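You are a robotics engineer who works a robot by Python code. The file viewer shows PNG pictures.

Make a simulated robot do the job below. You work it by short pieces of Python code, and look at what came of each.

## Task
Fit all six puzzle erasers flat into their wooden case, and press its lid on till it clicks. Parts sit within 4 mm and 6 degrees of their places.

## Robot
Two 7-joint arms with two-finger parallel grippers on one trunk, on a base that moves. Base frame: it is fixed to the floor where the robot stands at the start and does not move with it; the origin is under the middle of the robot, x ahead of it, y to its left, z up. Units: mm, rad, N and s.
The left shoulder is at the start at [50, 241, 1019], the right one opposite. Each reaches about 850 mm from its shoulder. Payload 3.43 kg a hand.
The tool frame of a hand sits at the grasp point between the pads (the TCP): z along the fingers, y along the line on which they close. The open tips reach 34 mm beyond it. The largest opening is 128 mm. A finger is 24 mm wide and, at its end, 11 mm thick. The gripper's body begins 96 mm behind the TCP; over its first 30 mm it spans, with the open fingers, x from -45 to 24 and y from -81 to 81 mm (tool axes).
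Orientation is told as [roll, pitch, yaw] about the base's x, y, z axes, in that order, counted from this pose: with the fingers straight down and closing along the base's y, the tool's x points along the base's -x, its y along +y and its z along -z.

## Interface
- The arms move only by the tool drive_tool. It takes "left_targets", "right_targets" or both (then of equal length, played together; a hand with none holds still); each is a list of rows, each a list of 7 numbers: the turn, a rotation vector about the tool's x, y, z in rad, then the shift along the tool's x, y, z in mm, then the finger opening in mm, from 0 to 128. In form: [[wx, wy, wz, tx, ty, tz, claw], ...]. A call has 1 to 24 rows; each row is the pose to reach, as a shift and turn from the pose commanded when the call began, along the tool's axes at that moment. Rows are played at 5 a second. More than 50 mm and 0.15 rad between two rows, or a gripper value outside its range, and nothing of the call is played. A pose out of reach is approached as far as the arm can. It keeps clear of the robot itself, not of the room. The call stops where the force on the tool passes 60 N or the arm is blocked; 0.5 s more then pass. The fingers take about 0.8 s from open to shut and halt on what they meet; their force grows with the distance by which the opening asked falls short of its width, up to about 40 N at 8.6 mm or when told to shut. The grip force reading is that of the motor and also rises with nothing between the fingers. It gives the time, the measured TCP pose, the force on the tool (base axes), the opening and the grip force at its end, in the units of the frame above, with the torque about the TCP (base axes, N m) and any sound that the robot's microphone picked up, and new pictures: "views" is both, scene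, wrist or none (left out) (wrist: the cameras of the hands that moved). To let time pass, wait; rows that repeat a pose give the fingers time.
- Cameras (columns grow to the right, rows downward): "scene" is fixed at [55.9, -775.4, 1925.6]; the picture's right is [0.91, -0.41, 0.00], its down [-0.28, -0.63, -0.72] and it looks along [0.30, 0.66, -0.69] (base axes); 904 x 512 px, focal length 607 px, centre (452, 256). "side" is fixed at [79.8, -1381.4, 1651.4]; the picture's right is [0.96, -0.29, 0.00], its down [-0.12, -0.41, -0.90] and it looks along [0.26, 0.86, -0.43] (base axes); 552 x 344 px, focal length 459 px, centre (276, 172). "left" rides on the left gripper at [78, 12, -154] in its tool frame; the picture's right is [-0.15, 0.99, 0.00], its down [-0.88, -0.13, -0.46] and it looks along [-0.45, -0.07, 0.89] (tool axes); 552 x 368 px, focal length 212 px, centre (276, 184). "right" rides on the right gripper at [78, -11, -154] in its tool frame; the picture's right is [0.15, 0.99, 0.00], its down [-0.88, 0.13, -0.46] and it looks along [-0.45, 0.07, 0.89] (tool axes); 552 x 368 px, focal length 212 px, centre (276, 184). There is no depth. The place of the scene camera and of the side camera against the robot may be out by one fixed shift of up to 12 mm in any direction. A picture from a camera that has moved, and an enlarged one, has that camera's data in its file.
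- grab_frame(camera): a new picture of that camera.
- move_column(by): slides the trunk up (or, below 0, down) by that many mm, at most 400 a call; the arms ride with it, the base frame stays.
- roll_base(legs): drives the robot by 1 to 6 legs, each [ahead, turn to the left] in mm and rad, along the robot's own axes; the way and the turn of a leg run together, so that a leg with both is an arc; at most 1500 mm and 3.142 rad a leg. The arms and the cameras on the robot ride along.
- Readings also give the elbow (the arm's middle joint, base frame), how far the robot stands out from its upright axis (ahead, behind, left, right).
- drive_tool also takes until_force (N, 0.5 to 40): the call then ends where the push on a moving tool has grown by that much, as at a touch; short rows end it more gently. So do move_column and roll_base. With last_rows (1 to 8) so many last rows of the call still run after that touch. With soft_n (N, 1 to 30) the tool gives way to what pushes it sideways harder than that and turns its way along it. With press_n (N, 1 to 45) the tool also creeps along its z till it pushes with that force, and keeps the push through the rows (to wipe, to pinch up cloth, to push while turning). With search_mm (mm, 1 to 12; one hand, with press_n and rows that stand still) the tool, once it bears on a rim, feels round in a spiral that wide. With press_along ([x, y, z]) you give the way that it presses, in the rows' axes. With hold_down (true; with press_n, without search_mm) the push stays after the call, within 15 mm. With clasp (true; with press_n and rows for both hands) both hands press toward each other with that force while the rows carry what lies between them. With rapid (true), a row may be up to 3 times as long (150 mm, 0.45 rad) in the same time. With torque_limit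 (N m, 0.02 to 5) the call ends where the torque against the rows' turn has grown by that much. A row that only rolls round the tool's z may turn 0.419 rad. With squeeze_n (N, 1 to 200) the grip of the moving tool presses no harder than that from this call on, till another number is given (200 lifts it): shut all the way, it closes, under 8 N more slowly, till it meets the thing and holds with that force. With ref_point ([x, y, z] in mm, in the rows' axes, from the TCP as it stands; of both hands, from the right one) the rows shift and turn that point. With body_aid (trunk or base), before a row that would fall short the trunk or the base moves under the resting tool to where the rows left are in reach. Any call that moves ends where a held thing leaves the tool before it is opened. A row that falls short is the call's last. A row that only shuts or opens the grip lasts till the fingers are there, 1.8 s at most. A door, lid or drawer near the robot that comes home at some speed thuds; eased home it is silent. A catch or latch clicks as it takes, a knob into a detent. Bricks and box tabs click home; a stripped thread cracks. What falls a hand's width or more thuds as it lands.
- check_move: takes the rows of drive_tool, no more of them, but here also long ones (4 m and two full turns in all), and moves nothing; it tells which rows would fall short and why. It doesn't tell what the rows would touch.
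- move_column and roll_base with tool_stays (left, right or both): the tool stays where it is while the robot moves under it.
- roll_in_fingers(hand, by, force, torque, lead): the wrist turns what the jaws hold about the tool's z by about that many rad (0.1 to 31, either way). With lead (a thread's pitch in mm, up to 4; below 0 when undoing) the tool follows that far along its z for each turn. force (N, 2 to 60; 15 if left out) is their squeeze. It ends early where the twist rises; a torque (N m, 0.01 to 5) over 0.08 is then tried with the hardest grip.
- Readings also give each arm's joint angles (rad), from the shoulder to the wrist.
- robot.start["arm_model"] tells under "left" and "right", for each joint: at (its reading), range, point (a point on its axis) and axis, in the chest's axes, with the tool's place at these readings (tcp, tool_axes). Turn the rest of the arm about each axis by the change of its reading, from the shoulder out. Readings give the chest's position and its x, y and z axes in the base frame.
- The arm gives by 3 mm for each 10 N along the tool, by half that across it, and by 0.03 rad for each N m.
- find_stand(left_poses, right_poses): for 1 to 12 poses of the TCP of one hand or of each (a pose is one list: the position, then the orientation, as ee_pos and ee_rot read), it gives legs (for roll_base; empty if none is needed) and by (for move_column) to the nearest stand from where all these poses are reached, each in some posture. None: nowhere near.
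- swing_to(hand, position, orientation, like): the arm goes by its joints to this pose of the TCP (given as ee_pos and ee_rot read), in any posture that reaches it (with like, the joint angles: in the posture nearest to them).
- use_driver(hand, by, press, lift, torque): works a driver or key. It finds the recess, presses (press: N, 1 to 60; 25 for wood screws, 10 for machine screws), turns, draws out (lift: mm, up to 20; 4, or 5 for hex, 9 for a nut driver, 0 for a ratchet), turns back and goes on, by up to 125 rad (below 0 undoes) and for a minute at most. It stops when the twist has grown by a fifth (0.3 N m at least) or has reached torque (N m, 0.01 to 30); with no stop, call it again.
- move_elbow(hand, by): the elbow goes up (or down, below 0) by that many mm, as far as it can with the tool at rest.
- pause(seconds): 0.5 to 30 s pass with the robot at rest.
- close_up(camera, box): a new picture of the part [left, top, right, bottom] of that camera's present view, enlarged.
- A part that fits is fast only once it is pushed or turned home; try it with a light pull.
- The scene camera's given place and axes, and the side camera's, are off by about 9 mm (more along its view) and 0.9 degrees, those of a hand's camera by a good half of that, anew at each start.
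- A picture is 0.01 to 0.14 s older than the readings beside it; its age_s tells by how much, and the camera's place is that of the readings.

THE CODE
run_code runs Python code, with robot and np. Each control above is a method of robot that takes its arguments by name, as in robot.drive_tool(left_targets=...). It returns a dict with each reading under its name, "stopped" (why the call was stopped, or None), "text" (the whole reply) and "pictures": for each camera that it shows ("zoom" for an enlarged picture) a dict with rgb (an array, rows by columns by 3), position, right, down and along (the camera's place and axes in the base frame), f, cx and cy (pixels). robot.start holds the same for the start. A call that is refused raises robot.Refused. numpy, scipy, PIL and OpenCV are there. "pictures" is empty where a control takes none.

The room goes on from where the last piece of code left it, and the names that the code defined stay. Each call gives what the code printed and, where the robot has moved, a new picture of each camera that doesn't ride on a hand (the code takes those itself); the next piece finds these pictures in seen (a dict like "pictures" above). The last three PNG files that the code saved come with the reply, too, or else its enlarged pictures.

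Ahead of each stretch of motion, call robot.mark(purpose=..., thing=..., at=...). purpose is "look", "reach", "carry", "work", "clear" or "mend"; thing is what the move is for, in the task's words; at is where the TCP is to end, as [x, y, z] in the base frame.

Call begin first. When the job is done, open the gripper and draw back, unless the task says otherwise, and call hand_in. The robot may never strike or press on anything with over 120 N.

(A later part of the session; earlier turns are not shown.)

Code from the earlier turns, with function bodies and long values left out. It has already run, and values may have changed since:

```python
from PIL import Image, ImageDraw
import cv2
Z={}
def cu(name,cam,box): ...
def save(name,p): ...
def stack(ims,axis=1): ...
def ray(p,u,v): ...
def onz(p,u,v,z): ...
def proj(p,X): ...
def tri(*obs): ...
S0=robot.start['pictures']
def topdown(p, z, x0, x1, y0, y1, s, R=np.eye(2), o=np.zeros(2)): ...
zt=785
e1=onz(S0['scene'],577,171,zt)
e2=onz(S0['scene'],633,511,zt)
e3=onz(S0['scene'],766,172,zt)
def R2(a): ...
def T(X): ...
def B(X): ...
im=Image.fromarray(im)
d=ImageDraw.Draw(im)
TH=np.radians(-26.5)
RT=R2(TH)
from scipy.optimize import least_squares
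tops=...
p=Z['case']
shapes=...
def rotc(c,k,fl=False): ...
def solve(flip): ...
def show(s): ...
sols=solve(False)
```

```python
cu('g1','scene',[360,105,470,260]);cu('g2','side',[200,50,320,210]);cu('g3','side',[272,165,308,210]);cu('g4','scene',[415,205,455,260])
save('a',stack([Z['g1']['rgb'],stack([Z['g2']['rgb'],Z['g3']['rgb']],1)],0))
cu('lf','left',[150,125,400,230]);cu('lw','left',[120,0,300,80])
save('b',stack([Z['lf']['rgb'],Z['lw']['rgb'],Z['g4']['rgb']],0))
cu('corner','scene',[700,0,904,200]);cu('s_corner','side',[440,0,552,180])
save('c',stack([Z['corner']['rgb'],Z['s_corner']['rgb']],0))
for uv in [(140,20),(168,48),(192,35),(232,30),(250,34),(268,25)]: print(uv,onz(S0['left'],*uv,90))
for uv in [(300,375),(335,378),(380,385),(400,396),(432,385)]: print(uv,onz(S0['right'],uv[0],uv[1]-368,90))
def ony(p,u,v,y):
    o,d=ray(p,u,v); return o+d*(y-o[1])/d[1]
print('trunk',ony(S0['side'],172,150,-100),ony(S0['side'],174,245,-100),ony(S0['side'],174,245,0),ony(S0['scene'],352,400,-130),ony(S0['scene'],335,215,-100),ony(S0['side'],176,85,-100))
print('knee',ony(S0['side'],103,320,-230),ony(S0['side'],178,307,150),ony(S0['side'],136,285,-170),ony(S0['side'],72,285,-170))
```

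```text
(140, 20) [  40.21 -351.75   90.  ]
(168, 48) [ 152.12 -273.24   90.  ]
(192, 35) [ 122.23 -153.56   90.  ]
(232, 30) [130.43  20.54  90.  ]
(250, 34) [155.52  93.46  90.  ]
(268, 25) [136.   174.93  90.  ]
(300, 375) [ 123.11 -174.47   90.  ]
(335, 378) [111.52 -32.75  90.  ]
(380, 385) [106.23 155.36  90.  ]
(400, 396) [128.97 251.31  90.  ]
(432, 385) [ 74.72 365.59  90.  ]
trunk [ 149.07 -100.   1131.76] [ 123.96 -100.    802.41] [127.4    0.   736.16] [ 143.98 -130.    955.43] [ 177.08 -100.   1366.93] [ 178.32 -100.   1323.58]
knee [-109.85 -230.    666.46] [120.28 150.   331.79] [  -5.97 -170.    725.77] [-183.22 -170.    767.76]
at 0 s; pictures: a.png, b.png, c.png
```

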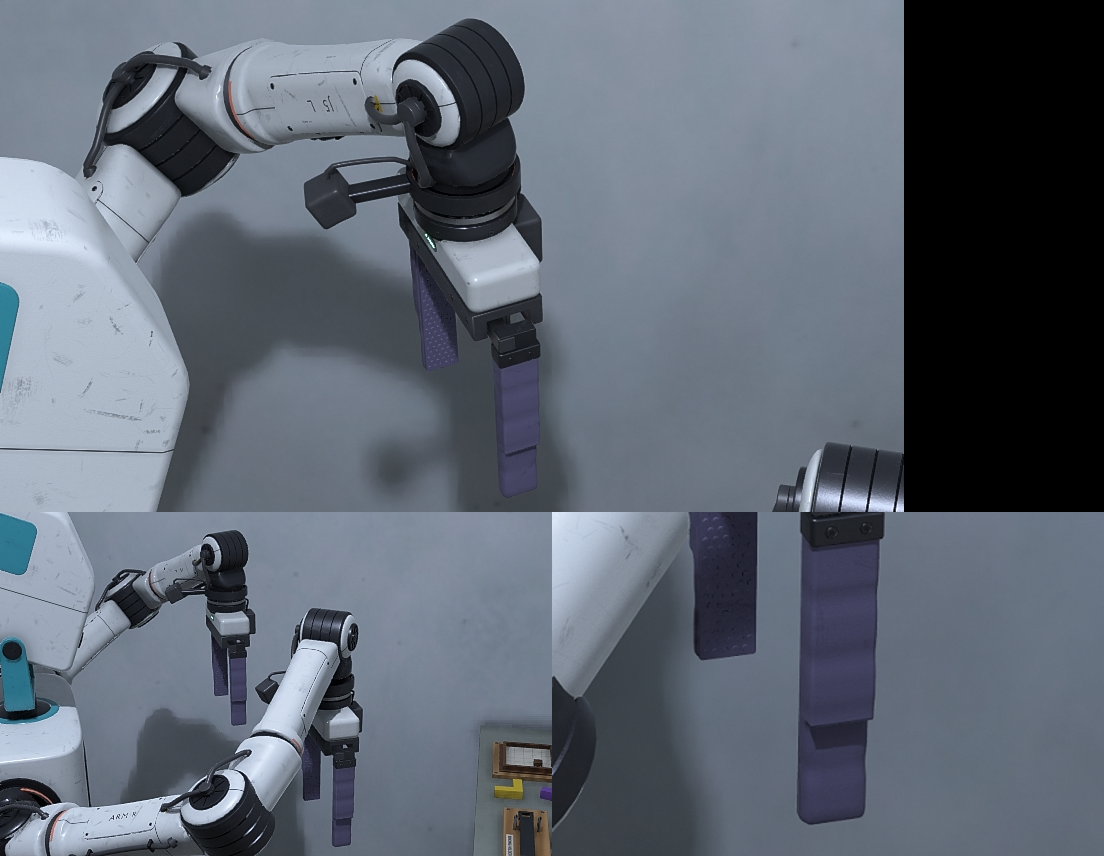

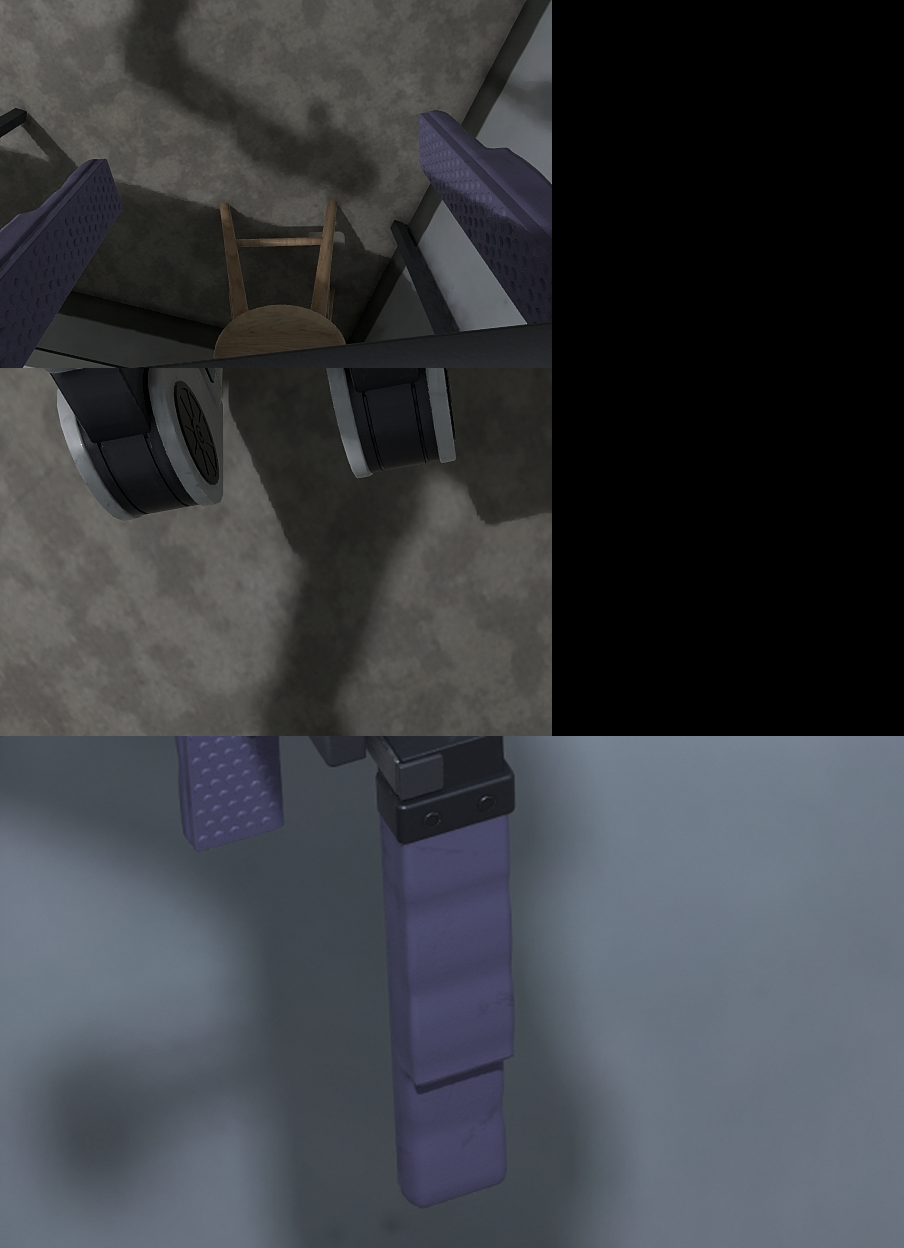

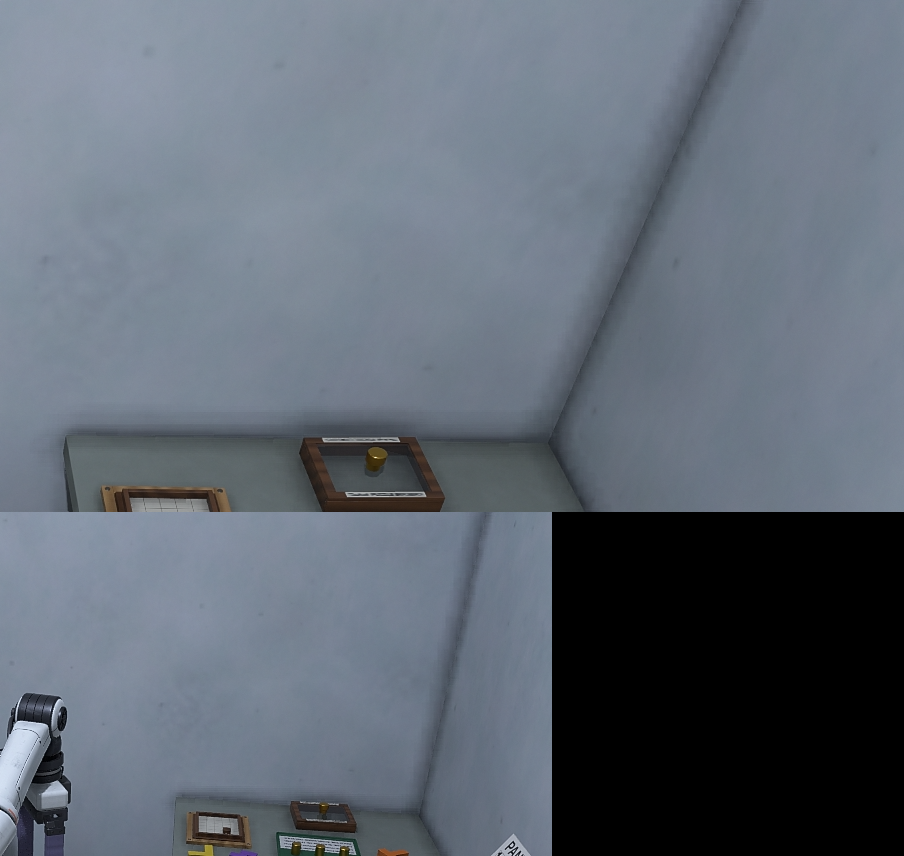

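```python
from scipy.spatial.transform import Rotation as Rot
AM=robot.start['arm_model']['left']
q0=np.array(AM['at']);PT=np.array(AM['point']);AX=np.array(AM['axis']);AX/=np.linalg.norm(AX,axis=1)[:,None];RG=np.array(AM['range'])
def rv(a,t):
    K=np.array([[0,-a[2],a[1]],[a[2],0,-a[0]],[-a[1],a[0],0]]);return np.eye(3)+np.sin(t)*K+(1-np.cos(t))*K@K
def fk(q):
    R=np.eye(3);t=np.zeros(3);pts=[]
    for i in range(7):
        pts.append(R@PT[i]+t);Ri=rv(AX[i],q[i]-q0[i]);t=t+R@(PT[i]-Ri@PT[i]);R=R@Ri
    return R@np.array(AM['tcp'])+t,R@np.array(AM['tool_axes']).T,np.array(pts)
D0=np.diag([-1.,1,-1])
def Rz(a): return rv([0,0,1],a)
def ik(p,R,qi,w=0.01):
    def f(q):
        P,RR,pts=fk(q);return np.r_[P-p,300*Rot.from_matrix(RR@R.T).as_rotvec(),w*(pts[3,2]+330)]
    lo=RG[:,0].copy();hi=RG[:,1].copy();lo[6]=-9;hi[6]=9;lo[1]=0.1
    s=least_squares(f,np.clip(qi,lo+1e-3,hi-1e-3),bounds=(lo,hi),max_nfev=80)
    return s.x,np.linalg.norm(s.fun[:6])
tasks=[('Y',783,565,833,181),('Yup',783,565,880,181),('Yc',846,688,880,180),('P',879,580,833,164),('Pc',815,697,880,180),('O',1212,653,833,299),('Oc',815,725,880,270),('G',1260,514,833,351),('Gc',815,770,880,270),('B',928,458,833,278),('Bc',833,743,880,270),('R',1047,141,833,182),('Rc',860,770,880,90),('L',1075,830,855,90),('Lc',833,734,900,90)]
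def evalstand(c,h,zc):
    h=np.radians(h);Rr=Rz(h);o=np.array([c[0],c[1],zc]);q=np.array([.6,.5,-.5,1.9,-.5,1.9,0.])
    print('stand',c,np.degrees(h),zc,'shoulder',Rr@PT[1]+o)
    for n,u,v,z,psi in tasks:
        q[6]=np.radians(psi-180-10)
        q,e=ik(Rr.T@(np.array([u,v,z])-o),Rr.T@Rz(np.radians(psi))@D0,q)
        print(' ',n,round(e,1),q,'elbow',(Rr@fk(q)[2][3]+o).round())
evalstand((570,190),-15,1200)
evalstand((530,240),-30,1200)
def pose6(u,v,z,psi): return [*B([u,v,z]),0,0,float((np.radians(psi)+TH+np.pi)%(2*np.pi)-np.pi)]
print(robot.find_stand(left_poses=[[float(x) for x in pose6(*t[1:])] for t in tasks if t[0] in('Y','P','O','G','Gc','B','R','L','Lc')])['text'])
```

```text
stand (570, 190) -14.999999999999998 1200 shoulder [ 680.72  410.04 1200.  ]
  Y 0.0 [-0.7   0.1   0.92  2.51 -2.48  2.   -0.16] elbow [511. 504. 958.]
  Yup 18.6 [-0.83  0.35  1.02  2.51 -2.15  2.01  0.08] elbow [516. 580. 999.]
  Yc 0.0 [-0.69  0.56  1.13  2.12 -2.17  2.01 -0.18] elbow [577. 623. 999.]
  P 0.0 [-0.52  0.45  0.74  2.28 -2.4   2.01 -0.21] elbow [601. 584. 956.]
  Pc 0.0 [-0.74  0.48  1.22  2.14 -2.16  2.01 -0.26] elbow [552. 609. 999.]
  O 0.1 [ 0.95  0.67  0.1   0.54 -2.86  1.61  1.72] elbow [ 932.  544. 1076.]
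  Oc 0.0 [-0.72  0.51  1.26  2.04 -2.18  2.01  1.22] elbow [ 561.  615. 1000.]
  G 0.1 [ 1.08  0.46 -0.08  0.46 -2.86  1.58  2.87] elbow [ 962.  475. 1086.]
  Gc 0.0 [-0.68  0.56  1.31  1.87 -2.23  2.01  1.08] elbow [ 579.  625. 1000.]
  B 0.0 [-0.25  0.64  0.18  2.31 -2.4   2.01  2.3 ] elbow [690. 602. 956.]
  Bc 0.0 [-0.67  0.57  1.24  1.95 -2.21  2.01  1.19] elbow [ 582.  626. 1000.]
  R 0.0 [ 0.68  0.1  -0.68  1.5  -2.62  1.97  1.04] elbow [886. 374. 969.]
  Rc 0.0 [-0.58  0.66  1.21  1.8  -2.27  2.01 -2.01] elbow [ 615.  639. 1001.]
  L 0.0 [ 0.58  0.94  0.57  0.71 -2.86  1.73 -2.29] elbow [ 853.  629. 1063.]
  Lc 0.0 [-0.76  0.61  1.27  2.   -2.11  2.01 -1.86] elbow [ 573.  638. 1019.]
stand (530, 240) -29.999999999999996 1200 shoulder [ 693.9   423.89 1200.  ]
  Y 12.4 [-1.06  0.1   0.95  2.51 -2.28  1.71  0.13] elbow [ 491.  595. 1039.]
  Yup 32.5 [-0.87  0.12  1.19  2.51 -2.15  2.01  0.06] elbow [523. 586. 998.]
  Yc 0.0 [-0.81  0.33  1.35  2.19 -2.15  2.01 -0.15] elbow [575. 629. 999.]
  P 0.0 [-0.63  0.27  0.96  2.34 -2.41  2.01 -0.19] elbow [601. 592. 956.]
  Pc 0.0 [-0.84  0.24  1.42  2.21 -2.15  2.01 -0.25] elbow [551. 613. 999.]
  O 0.0 [ 0.64  0.82  0.45  0.76 -2.86  1.71  1.77] elbow [ 928.  556. 1045.]
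  Oc 0.0 [-0.83  0.27  1.46  2.11 -2.17  2.01  1.24] elbow [559. 619. 999.]
  G 0.0 [ 0.86  0.65  0.16  0.68 -2.86  1.68  2.92] elbow [ 961.  490. 1055.]
  Gc 0.0 [-0.8   0.33  1.53  1.95 -2.21  2.01  1.1 ] elbow [ 576.  630. 1000.]
  B 0.0 [-0.43  0.55  0.43  2.36 -2.41  2.01  2.36] elbow [699. 616. 956.]
  Bc 0.0 [-0.8   0.34  1.46  2.02 -2.19  2.01  1.22] elbow [ 579.  632. 1000.]
  R 0.0 [ 0.61  0.17 -0.41  1.51 -2.74  2.01  1.  ] elbow [881. 366. 959.]
  Rc 0.0 [-0.75  0.45  1.46  1.88 -2.23  2.01 -1.97] elbow [ 611.  647. 1000.]
  L 0.0 [ 0.12  0.95  1.09  0.89 -2.86  1.81 -2.26] elbow [ 851.  637. 1037.]
  Lc 0.0 [-0.88  0.37  1.48  2.07 -2.09  2.01 -1.84] elbow [ 571.  644. 1018.]
legs: [[0.0, 0.124], [604.7, 0.0], [0.0, -1.695]]
by: -100.0
at 0 s; pictures: scene, side
```

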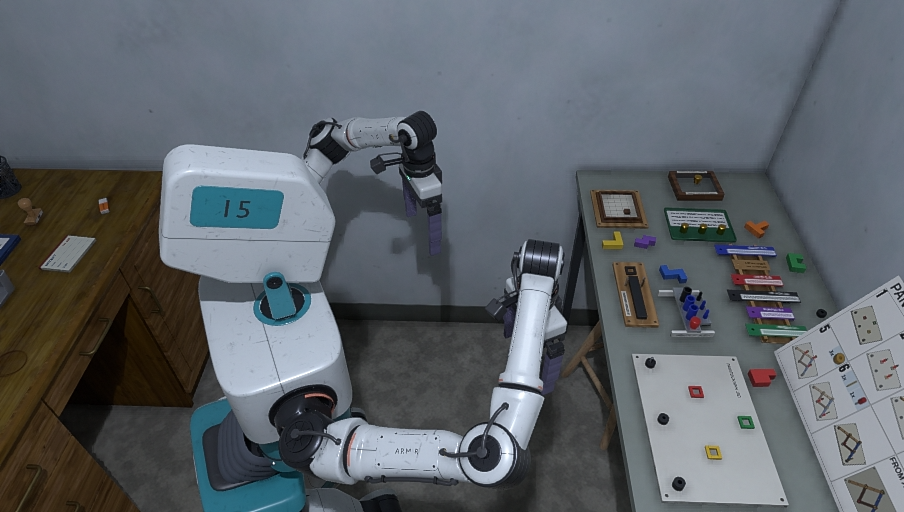

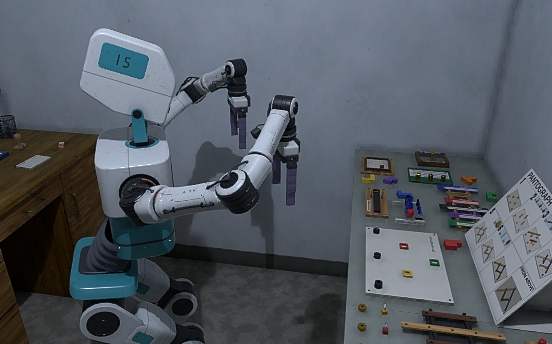

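```python
tgt=B([420,230]);hd=np.radians(-15)+TH
def endp(legs,x=np.array([-2.3,1.1]),h=-0.001):
    x=x.copy()
    for a,t in legs:
        x+=a*np.sinc(t/2/np.pi)*np.array([np.cos(h+t/2),np.sin(h+t/2)]);h+=t
    return x,h
s=least_squares(lambda p:np.r_[endp([[p[0],p[1]],[120,hd-p[1]]])[0]-tgt],[350,.1])
legs=[[float(s.x[0]),float(s.x[1])],[120,float(hd-s.x[1])]];print(legs)
robot.mark(purpose='reach',thing='yellow puzzle eraser',at=[float(x) for x in B([783,565,833])])
r=robot.move_column(by=170)
print(r['stopped'],r['stands out'])
r=robot.roll_base(legs=legs)
print(r['text'])
L=r
p=robot.grab_frame(camera='left')['pictures']['left'];Z['v0']=p;save('a',p)
```

```text
[[372.41372141385887, 0.2441799077754344], [120, -0.9684915473530812]]
None [505.0, 280.0, 475.0, 493.0]
time_s: 7.8
left_ee_pos: [896.2, -120.5, 1210.2]
left_ee_rot: [0.0, 0.0, -0.709]
left_ft_force: [0.7, 0.4, -0.2]
left_torque: [-0.01, 0.01, -0.02]
left_opening: 127.9
left_grasp_force: 0.1
left_joint angles: [2.03, 0.628, -1.347, 1.642, -1.126, 2.009, -1.983]
left_elbow: [957.0, 142.9, 1309.2]
right_ee_pos: [678.0, -449.8, 1188.5]
right_ee_rot: [-0.001, 0.0, -0.71]
right_ft_force: [-0.4, 0.5, -0.6]
right_torque: [-0.01, -0.01, 0.01]
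right_opening: 127.9
right_grasp_force: 0.1
right_joint angles: [1.977, 0.696, -1.395, 1.515, -1.257, 2.012, -2.222]
right_elbow: [414.7, -486.2, 1289.1]
trunk travel left (down, up): [-360.0, 41.0]
robot x, y, heading: [478.5, 18.9, -0.706]
stands out: [505.0, 280.0, 475.0, 493.0]
chest position: [477.9, 16.8, 1188.9]
chest axes: [[0.7586, -0.6516, -0.0001], [0.6516, 0.7586, 0.0002], [-0.0001, -0.0002, 1.0]]
at 8 s; pictures: scene, side, a.png
```

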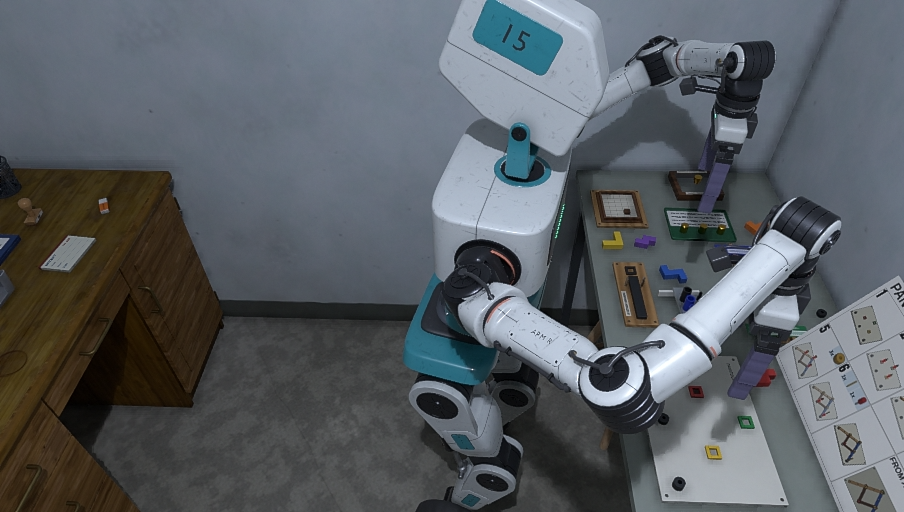

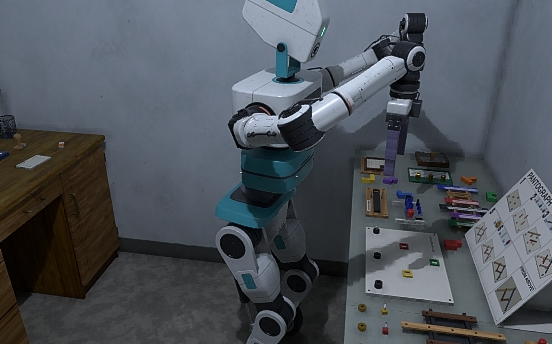

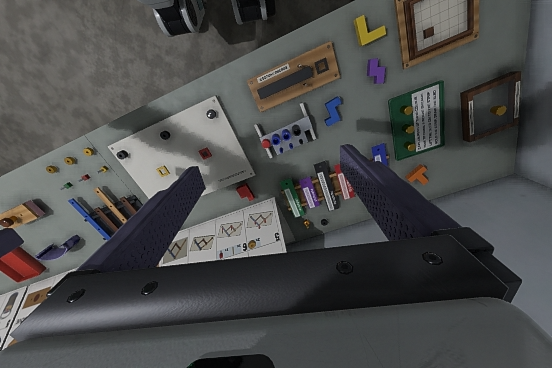

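```python
RT3=Rz(TH)
CAL={'left':np.zeros(6),'scene':np.zeros(6),'side':np.zeros(6)}
def camT(p,cam='left',cal=None):
    # calibrated camera in table frame
    c=CAL[cam] if cal is None else cal
    Rc=RT3.T@np.array([p['right'],p['down'],p['along']]).T
    U,_,Vt=np.linalg.svd(Rc);Rc=U@Vt
    pos=RT3.T@np.array(p['position'])+Rc@c[:3]
    Rc=Rc@Rot.from_rotvec(c[3:6]/1000).as_matrix()
    return dict(position=pos,right=Rc[:,0],down=Rc[:,1],along=Rc[:,2],f=p['f'],cx=p['cx'],cy=p['cy'],rgb=p['rgb'])
def poseT(r=None):
    r=r or L
    return T(r['left_ee_pos']),RT3.T@Rot.from_euler('xyz',r['left_ee_rot']).as_matrix()@D0
def snap(name,X,rad,cam='left'):
    full=robot.grab_frame(camera=cam)['pictures'][cam];c=camT(full,cam);H,W=full['rgb'].shape[:2]
    X=np.array(X,float);rad=np.broadcast_to(rad,2)
    uv=proj(c,[X+[a*rad[0],b*rad[1],z] for a in(-1,1) for b in(-1,1) for z in(-10,10)])
    lo=np.clip(uv.min(0),0,[W-20,H-20]);hi=np.clip(uv.max(0),20,[W,H])
    p=cu(name,cam,[int(lo[0]),int(lo[1]),int(hi[0]),int(hi[1])]);p['cam']=cam;p['pose']=poseT();p['open']=L['left_opening'];Z[name+'_full']=full
    return p
snap('v0_case',[833,734,795],[80,90]);snap('v0_yp',[835,580,795],[85,45]);snap('v0_lid',[1075,830,810],[85,95]);snap('v0_blue',[928,458,795],45);snap('v0_or',[1207,648,795],45);snap('v0_red',[1055,141,795],45)
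def grid(names,n=2):
    ims=[Z[k]['rgb'] if isinstance(k,str) else k for k in names]
    return stack([stack(ims[i:i+n],1) for i in range(0,len(ims),n)],0)
save('a',grid(['v0_case','v0_yp','v0_lid','v0_blue','v0_or','v0_red']))
cu('fA','left',[165,155,225,205]);cu('fB','left',[320,133,380,183])
save('b',grid(['fA','fB']))
print(poseT(),[ (Z[k]['f'],Z[k]['cx'],Z[k]['cy'],Z[k]['position'],Z[k]['right']) for k in('fA','fB','v0')])
```

```text
(array([ 855.81,  292.04, 1210.2 ]), array([[-0.97,  0.24,  0.  ],
       [ 0.24,  0.97,  0.  ],
       [ 0.  ,  0.  , -1.  ]])) [(1562.2, 872.2, 213.4, array([ 845.1,  -60.1, 1363.4]), array([ 0.76,  0.65, -0.  ])), (1562.2, -268.6, 375.4, array([ 845.1,  -60.1, 1363.4]), array([ 0.76,  0.65, -0.  ])), (212.3, 276.0, 184.0, array([ 845.1,  -60.1, 1363.4]), array([ 0.76,  0.65, -0.  ]))]
at 8 s; pictures: a.png, b.png
```

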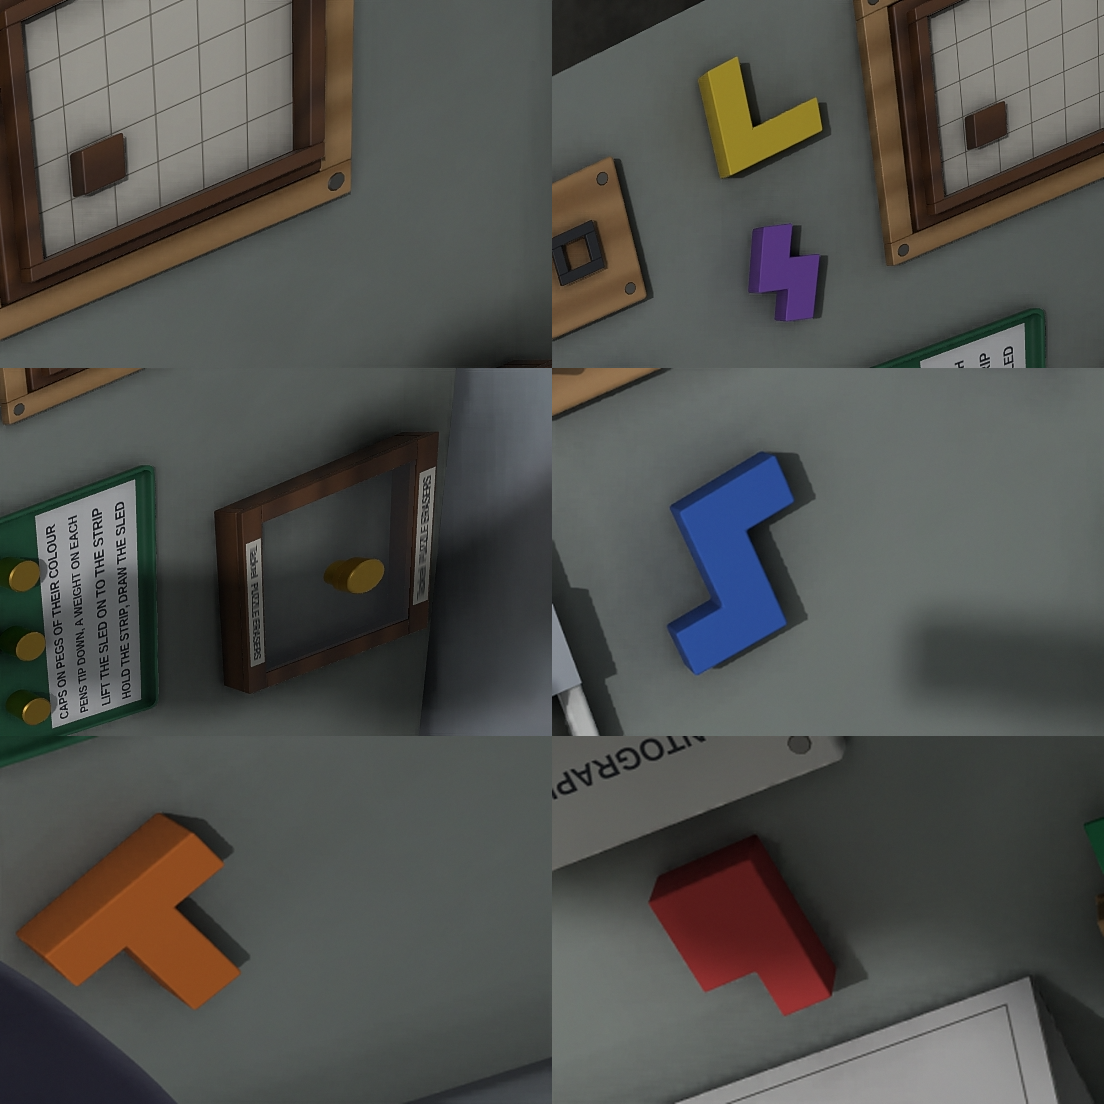

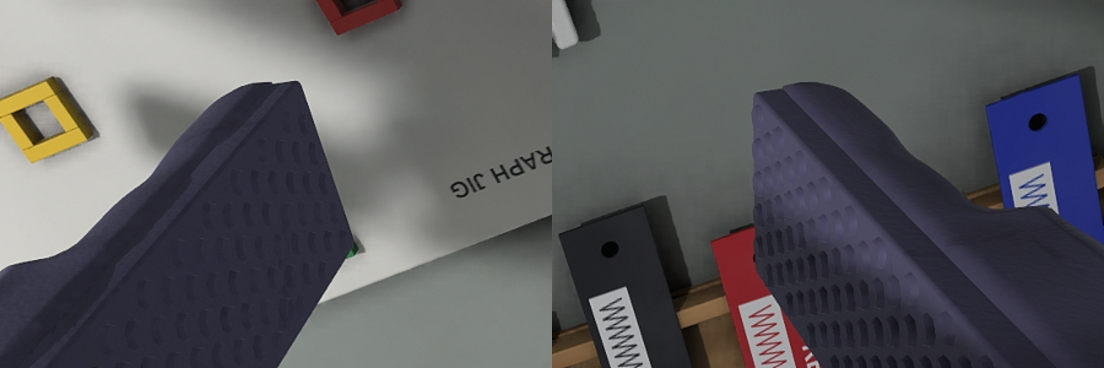

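```python
def Rpose(psi,tilt=0.):
    # tilt>0 leans the hand's body toward its camera side
    return Rz(np.radians(psi))@D0@rv([0,1,0],-np.radians(tilt))
def psi_of(R): return np.degrees(np.arctan2(-R[0,1],R[1,1]))
PSI=[psi_of(poseT()[1])];OPEN=[128.]
def cur():
    p,R=poseT();a=psi_of(R);a+=360*np.round((PSI[0]-a)/360);PSI[0]=a;return p,R,a
from scipy.ndimage import gaussian_filter1d
def mkrows(wps,step=42,rstep=0.135,smooth=0.04,hold=0,nmin=1,ease=True):
    # wps: (u,v,z,psi,open[,tilt]) in table frame
    p0,R0,a0=cur();E0=Rot.from_matrix(Rpose(a0).T@R0).as_rotvec()
    W=[np.r_[p0,a0,OPEN[0],E0]]
    for w in wps: W.append(np.r_[w[:5],0,-np.radians(w[5]) if len(w)>5 else 0,0])
    W=np.array(W,float);dW=np.diff(W,axis=0)
    c=np.maximum.reduce([np.linalg.norm(dW[:,:3],axis=1)/step,np.hypot(np.radians(dW[:,3]),np.linalg.norm(dW[:,5:],axis=1))/rstep,np.full(len(dW),.05)])
    s=np.r_[0,np.cumsum(c)];N=600;ss=np.linspace(0,s[-1],N)
    P=np.stack([np.interp(ss,s,W[:,k]) for k in range(8)],1)
    if len(wps)>1 and smooth:
        Pe=np.r_[2*P[0]-P[:0:-1],P,2*P[-1]-P[-2::-1]];P=gaussian_filter1d(Pe,smooth*N,axis=0)[N-1:2*N-1]
    n=max(nmin,int(np.ceil(s[-1]+(1.0 if ease else 0))));w=np.ones(n)
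    if ease and n>2: w[0]=w[-1]=.5
    tt=np.cumsum(w)/w.sum()*s[-1];rows=[]
    for t in tt:
        x=np.array([np.interp(t,ss,P[:,k]) for k in range(8)])
        R=Rpose(x[3])@Rot.from_rotvec(x[5:]).as_matrix()
        rows.append([*map(float,Rot.from_matrix(R0.T@R).as_rotvec()),*map(float,R0.T@(x[:3]-p0)),float(np.clip(x[4],0,128))])
    return rows+[rows[-1]]*hold
def status(r):
    p,R,a=cur();E=np.degrees(Rot.from_matrix(Rpose(a).T@R).as_rotvec())
    print('t',r['time_s'],'stop',r['stopped'],'| pos',p,'psi %.2f'%a,'lean',E[:2],'F',T(r['left_ft_force']),'M',T(r['left_torque']),'open',r['left_opening'],r['left_grasp_force'])
    print('   q',np.array(r['left_joint angles']),'elbow',T(r['left_elbow']).round(),'chest',T(r['chest position']).round())
    ex=[k for k in r if k not in robot.start]
    if ex: print('   ',{k:r[k] for k in ex})
def drive(rows,**kw):
    global L
    L=robot.drive_tool(left_targets=rows,**kw);OPEN[0]=rows[-1][6];return L
def go(wps,kw={},**k):
    rows=mkrows(wps,**k);r=drive(rows,**kw)
    if r['stopped'] is None: PSI[0]=wps[-1][3]
    status(r);return r
def chk(wps,**k):
    rows=mkrows(wps,**k);print(len(rows),robot.check_move(left_targets=rows)['text'])
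def mark(purpose,thing,X): robot.mark(purpose=purpose,thing=thing,at=[float(x) for x in B(X[:3])])
w=[(805,592,930,91.5,110)]
chk(w)
for uv in [(714-552,80),(738-552,57),(753-552,126),(817-552,97),(822-552,130),(731-552,176)]: print(onz(camT(Z['v0_yp']),*uv,805))
```

```text
15 every row is in reach
[754.77 522.5  805.  ]
[749.77 536.89 805.  ]
[784.   538.18 805.  ]
[784.41 573.79 805.  ]
[800.87 573.84 805.  ]
[802.89 521.62 805.  ]
at 8 s; pictures: scene, side
```

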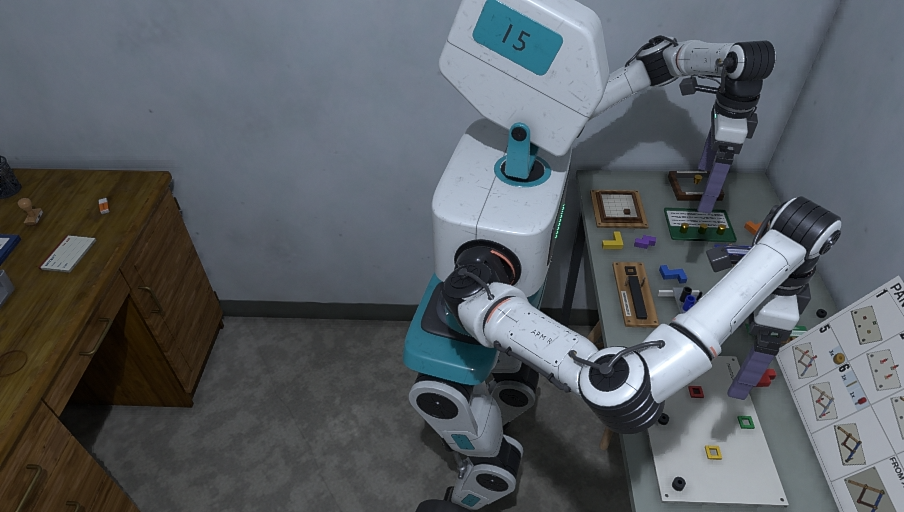

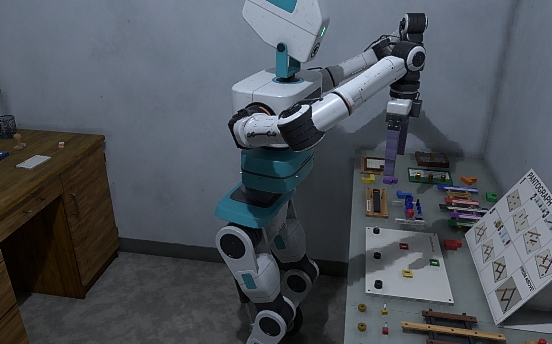

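```python
def toolpts(r,hand,pts):
    R=RT3.T@Rot.from_euler('xyz',r[hand+'_ee_rot']).as_matrix()@D0
    return T(r[hand+'_ee_pos'])+np.array(pts)@R.T
tipc=[[12,-64,34],[-12,-64,34],[12,64,34],[-12,64,34]]
print(proj(camT(Z['fA']),toolpts(L,'left',tipc))[:2],proj(camT(Z['fB']),toolpts(L,'left',tipc))[2:])
L0=L
ims=[]
for cam in('scene','side'):
    for hand in('left','right'):
        X=toolpts(L,hand,[[0,0,34]])[0];p=snap('tip_'+cam+hand,X,[20,85],cam)
        im=p['rgb'].copy()
        uv=proj(camT(p,cam),toolpts(L,hand,tipc));print(cam,hand,uv.tolist())
        for a in uv: cv2.circle(im,(int(a[0]),int(a[1])),2,(255,255,0),-1)
        ims.append(im)
save('a',grid(ims[:2],1));save('b',grid(ims[2:],1))
```

```text
[[361.84  81.05]
 [413.86 243.17]] [[223.16 101.32]
 [224.2  277.88]]
scene left [[395.2681928408608, 403.1103976354753], [504.00390666023713, 422.15255421758764], [396.39047754582793, 82.97787498916682], [497.37080525183546, 99.40422411133011]]
scene right [[405.77731615356186, 410.1617957481067], [494.2792480443035, 430.74217767647855], [393.1449190859072, 73.28223907900826], [473.538184927609, 90.30238362365128]]
side left [[163.56104085781863, 249.66572168996493], [278.1972900786038, 264.555261321755], [269.2054518353116, 82.4025469788113], [376.63817267336185, 95.34117405094696]]
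side right [[175.52327645399737, 250.9875088790674], [269.7163494837728, 267.74041793438323], [270.67081600960864, 67.70705608680635], [357.39651051300166, 81.70021889953419]]
at 8 s; pictures: a.png, b.png
```

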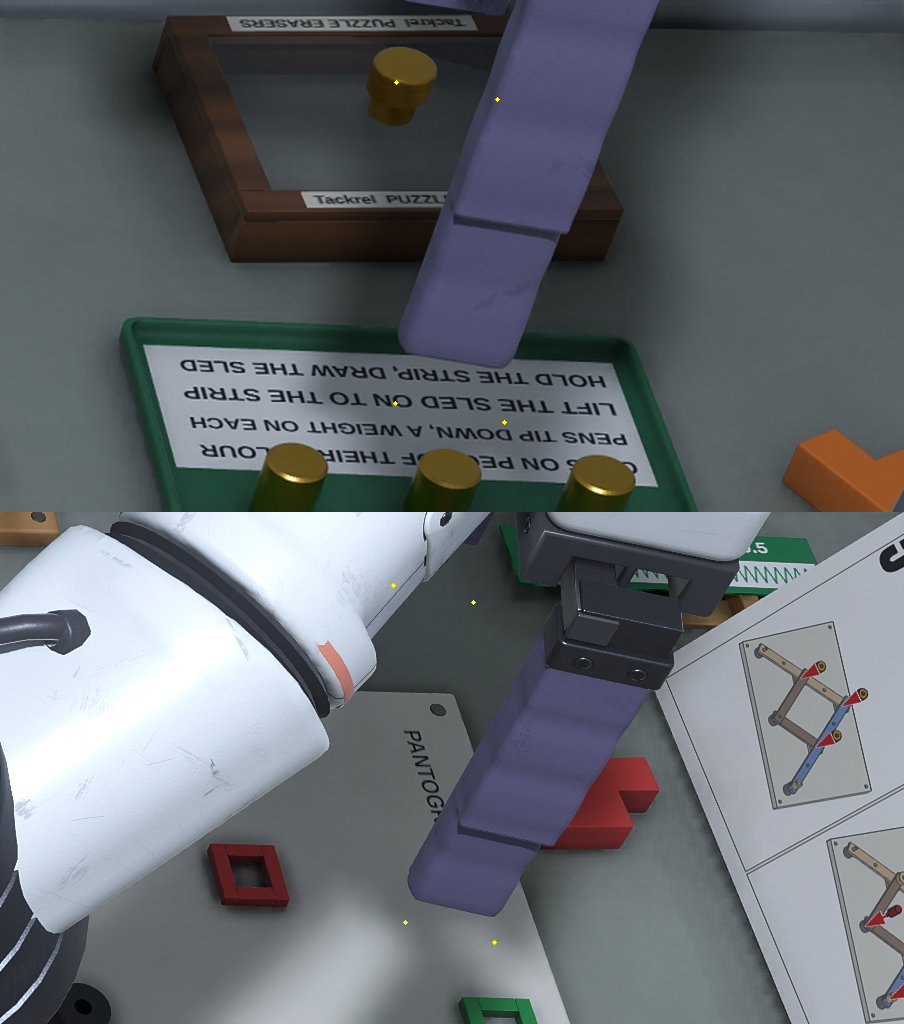

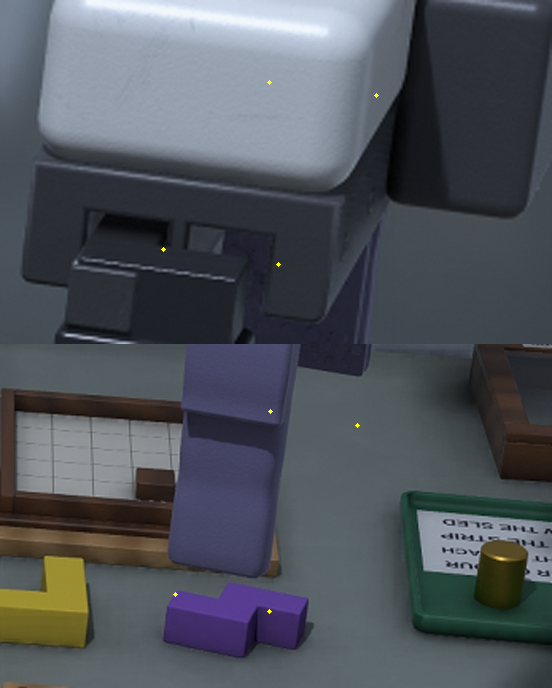

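```python
ST=robot.start
known=[('tip_sceneleft','scene',L0,'left',[0,-73,34],(452,360)),('tip_sceneleft','scene',L0,'left',[0,64,34],(455,7)),('tip_sceneright','scene',L0,'right',[0,-73,34],(456,398)),
('tip_sideright','side',L0,'right',[0,-73,34],(218,226)),('tip_sideright','side',L0,'right',[-12,64,34],(360,31)),
('g4','scene',ST,'left',[0,-73,34],(462,460)),('g4','scene',ST,'left',[12,64,34],(196,114)),('g4','scene',ST,'left',[-12,64,34],(283,89)),
('g3','side',ST,'right',[0,-73,34],(281,309)),('g3','side',ST,'right',[12,64,34],(147,147)),('g3','side',ST,'right',[-12,64,34],(203,141)),
('fA','left',L0,'left',[12,-64,34],(300,80)),('fA','left',L0,'left',[-12,-64,34],(354,248)),('fB','left',L0,'left',[12,64,34],(203,91)),('fB','left',L0,'left',[-12,64,34],(202,270))]
known=[(n,c,toolpts(r,h,[x])[0],uv) for n,c,r,h,x,uv in known]
ties={
's1':[('case','scene',145,64),('s_case','side',99.5,65)],
's2':[('case','scene',624,73),('s_case','side',350,83.5),('v0_case','left',336,181)],
's3':[('case','scene',725,433),('s_case','side',364,204.5),('v0_yp','left',903-552,250),('v0_lid','left',19,409-368)],
's4':[('case','scene',216,423),('s_case','side',97.5,183.5)],
'y1':[('yp','scene',224,131),('s_case','side',167,209),('v0_yp','left',817-552,97)],
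'y2':[('yp','scene',350,305),('s_case','side',207,259),('v0_yp','left',731-552,176)],
'y3':[('yp','scene',78,250),('s_case','side',93,236),('v0_yp','left',738-552,57)],
'p1':[('yp','scene',791,210),('s_case','side',404,246),('v0_yp','left',813-552,318)],
'b1':[('blue','scene',251,145),('v0_blue','left',774-552,456-368)],
'b2':[('blue','scene',628,325),('v0_blue','left',695-552,675-368)],
'o1':[('orange','scene',561,121),('v0_or','left',240,972-736)],
'o2':[('orange','scene',563,280),('v0_or','left',77,987-736)],
'r1':[('red','scene',640,212),('v0_red','left',784-552,1016-736),('s_all','side',368,296)],
'r2':[('red','scene',569,310),('v0_red','left',705-552,992-736)],
'sg':[('sign','scene',650,200),('s_sign','side',389,136),('v0_red','left',1030-552,977-736)],
'knob':[('tip_sceneleft','scene',402,66),('v0_lid','left',366,576-368),('s_all','side',284,38)],
}
cams=['left','scene','side'];tk=list(ties)
X0=np.array([tri(*[(camT(Z[n],c),u,v) for n,c,u,v in ties[k]])[0] for k in tk])
def res(x):
    cal={c:x[6*i:6*i+6] for i,c in enumerate(cams)};X=x[18:].reshape(-1,3);o=[]
    def rr(n,c,P,uv,s):
        k=camT(Z[n],c,cal[c]);d=(P-k['position'])@k['along'];return (proj(k,P)[0]-uv)*d/k['f']/s
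    for n,c,P,uv in known: o+=list(rr(n,c,P,uv,0.5 if c=='left' else 1.))
    for k,P in zip(tk,X):
        for n,c,u,v in ties[k]: o+=list(rr(n,c,P,(u,v),0.4 if Z[n]['f']>2500 or c=='left' else 1.))
    o+=list(cal['left']/[3,3,3,6,6,6])+list(cal['scene']/[9,9,12,10,10,10])+list(cal['side']/[9,9,12,10,10,10])
    return np.array(o)
s=least_squares(res,np.r_[np.zeros(18),X0.ravel()])
sd=np.sqrt(np.diag(np.linalg.inv(s.jac.T@s.jac)))
print(s.cost,np.abs(s.fun).max());print(s.x[:18].reshape(3,6));print(sd[:18].reshape(3,6))
for k,P,e in zip(tk,s.x[18:].reshape(-1,3),sd[18:].reshape(-1,3)): print(k,P,e)
for i,c in enumerate(cams): CAL[c]=s.x[6*i:6*i+6].copy()
```

```text
30.382749847383625 2.939259411662319
[[  4.84  -0.27   7.43  -0.66   1.13   4.22]
 [ -0.67  -4.91   0.1  -17.26  -0.8    7.14]
 [  1.68   5.18  10.63  -7.41   0.92  -3.91]]
[[0.73 0.52 0.65 2.16 3.13 1.68]
 [2.88 3.29 1.41 2.44 2.09 1.48]
 [2.33 2.68 2.57 1.89 1.58 1.87]]
s1 [759.07 765.52 789.26] [1.4  2.46 2.03]
s2 [889.29 767.2  788.01] [1.53 2.12 1.92]
s3 [888.21 618.65 788.6 ] [1.3  1.47 1.54]
s4 [758.33 618.97 788.77] [1.19 2.01 1.77]
y1 [791.14 579.46 796.48] [1.13 1.3  1.41]
y2 [809.03 527.01 796.86] [1.08 1.21 1.31]
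y3 [755.91 542.27 796.81] [1.05 1.2  1.32]
p1 [902.88 557.75 797.03] [1.23 1.36 1.42]
b1 [891.49 450.65 797.94] [1.1  1.23 1.36]
b2 [950.63 405.94 798.27] [1.14 1.25 1.29]
o1 [1218.47  634.77  797.67] [2.13 1.95 2.03]
o2 [1203.55  587.06  797.82] [1.97 1.79 1.87]
r1 [1075.62  118.65  797.92] [1.08 1.47 1.01]
r2 [1058.35  100.02  798.05] [1.08 1.45 1.07]
sg [1097.86  191.89  788.34] [1.22 1.49 1.2 ]
knob [1069.42  801.    819.94] [2.08 2.72 2.35]
at 8 s; pictures: none, as the robot has not moved
```

```python
mark('reach','yellow puzzle eraser',(799.5,561,825))
go([(799.5,561,905,91.5,100)])
snap('v1_y',[783,553,790],38);snap('v1_case',[824,693,785],[72,80]);snap('v1_p',[872,548,790],35)
snap('v1_case2',[824,670,785],[48,35])
save('a',grid(['v1_y_full','v1_y','v1_case','v1_p','v1_case2']))
```

```text
t 11.2 stop None | pos [797.75 560.88 902.6 ] psi 91.36 lean [-0.06  0.06] F [-0.94 -0.13 -0.2 ] M [-0.01  0.03 -0.02] open 100.3 0.0
   q [ 1.81  1.74 -1.98  2.26 -1.71  1.47 -0.76] elbow [ 571.  756. 1173.] chest [ 419.  230. 1188.]
    {"left joints allow a turn about the tool's z of": [2.094, -3.665]}
at 11 s; pictures: scene, side, a.png
```

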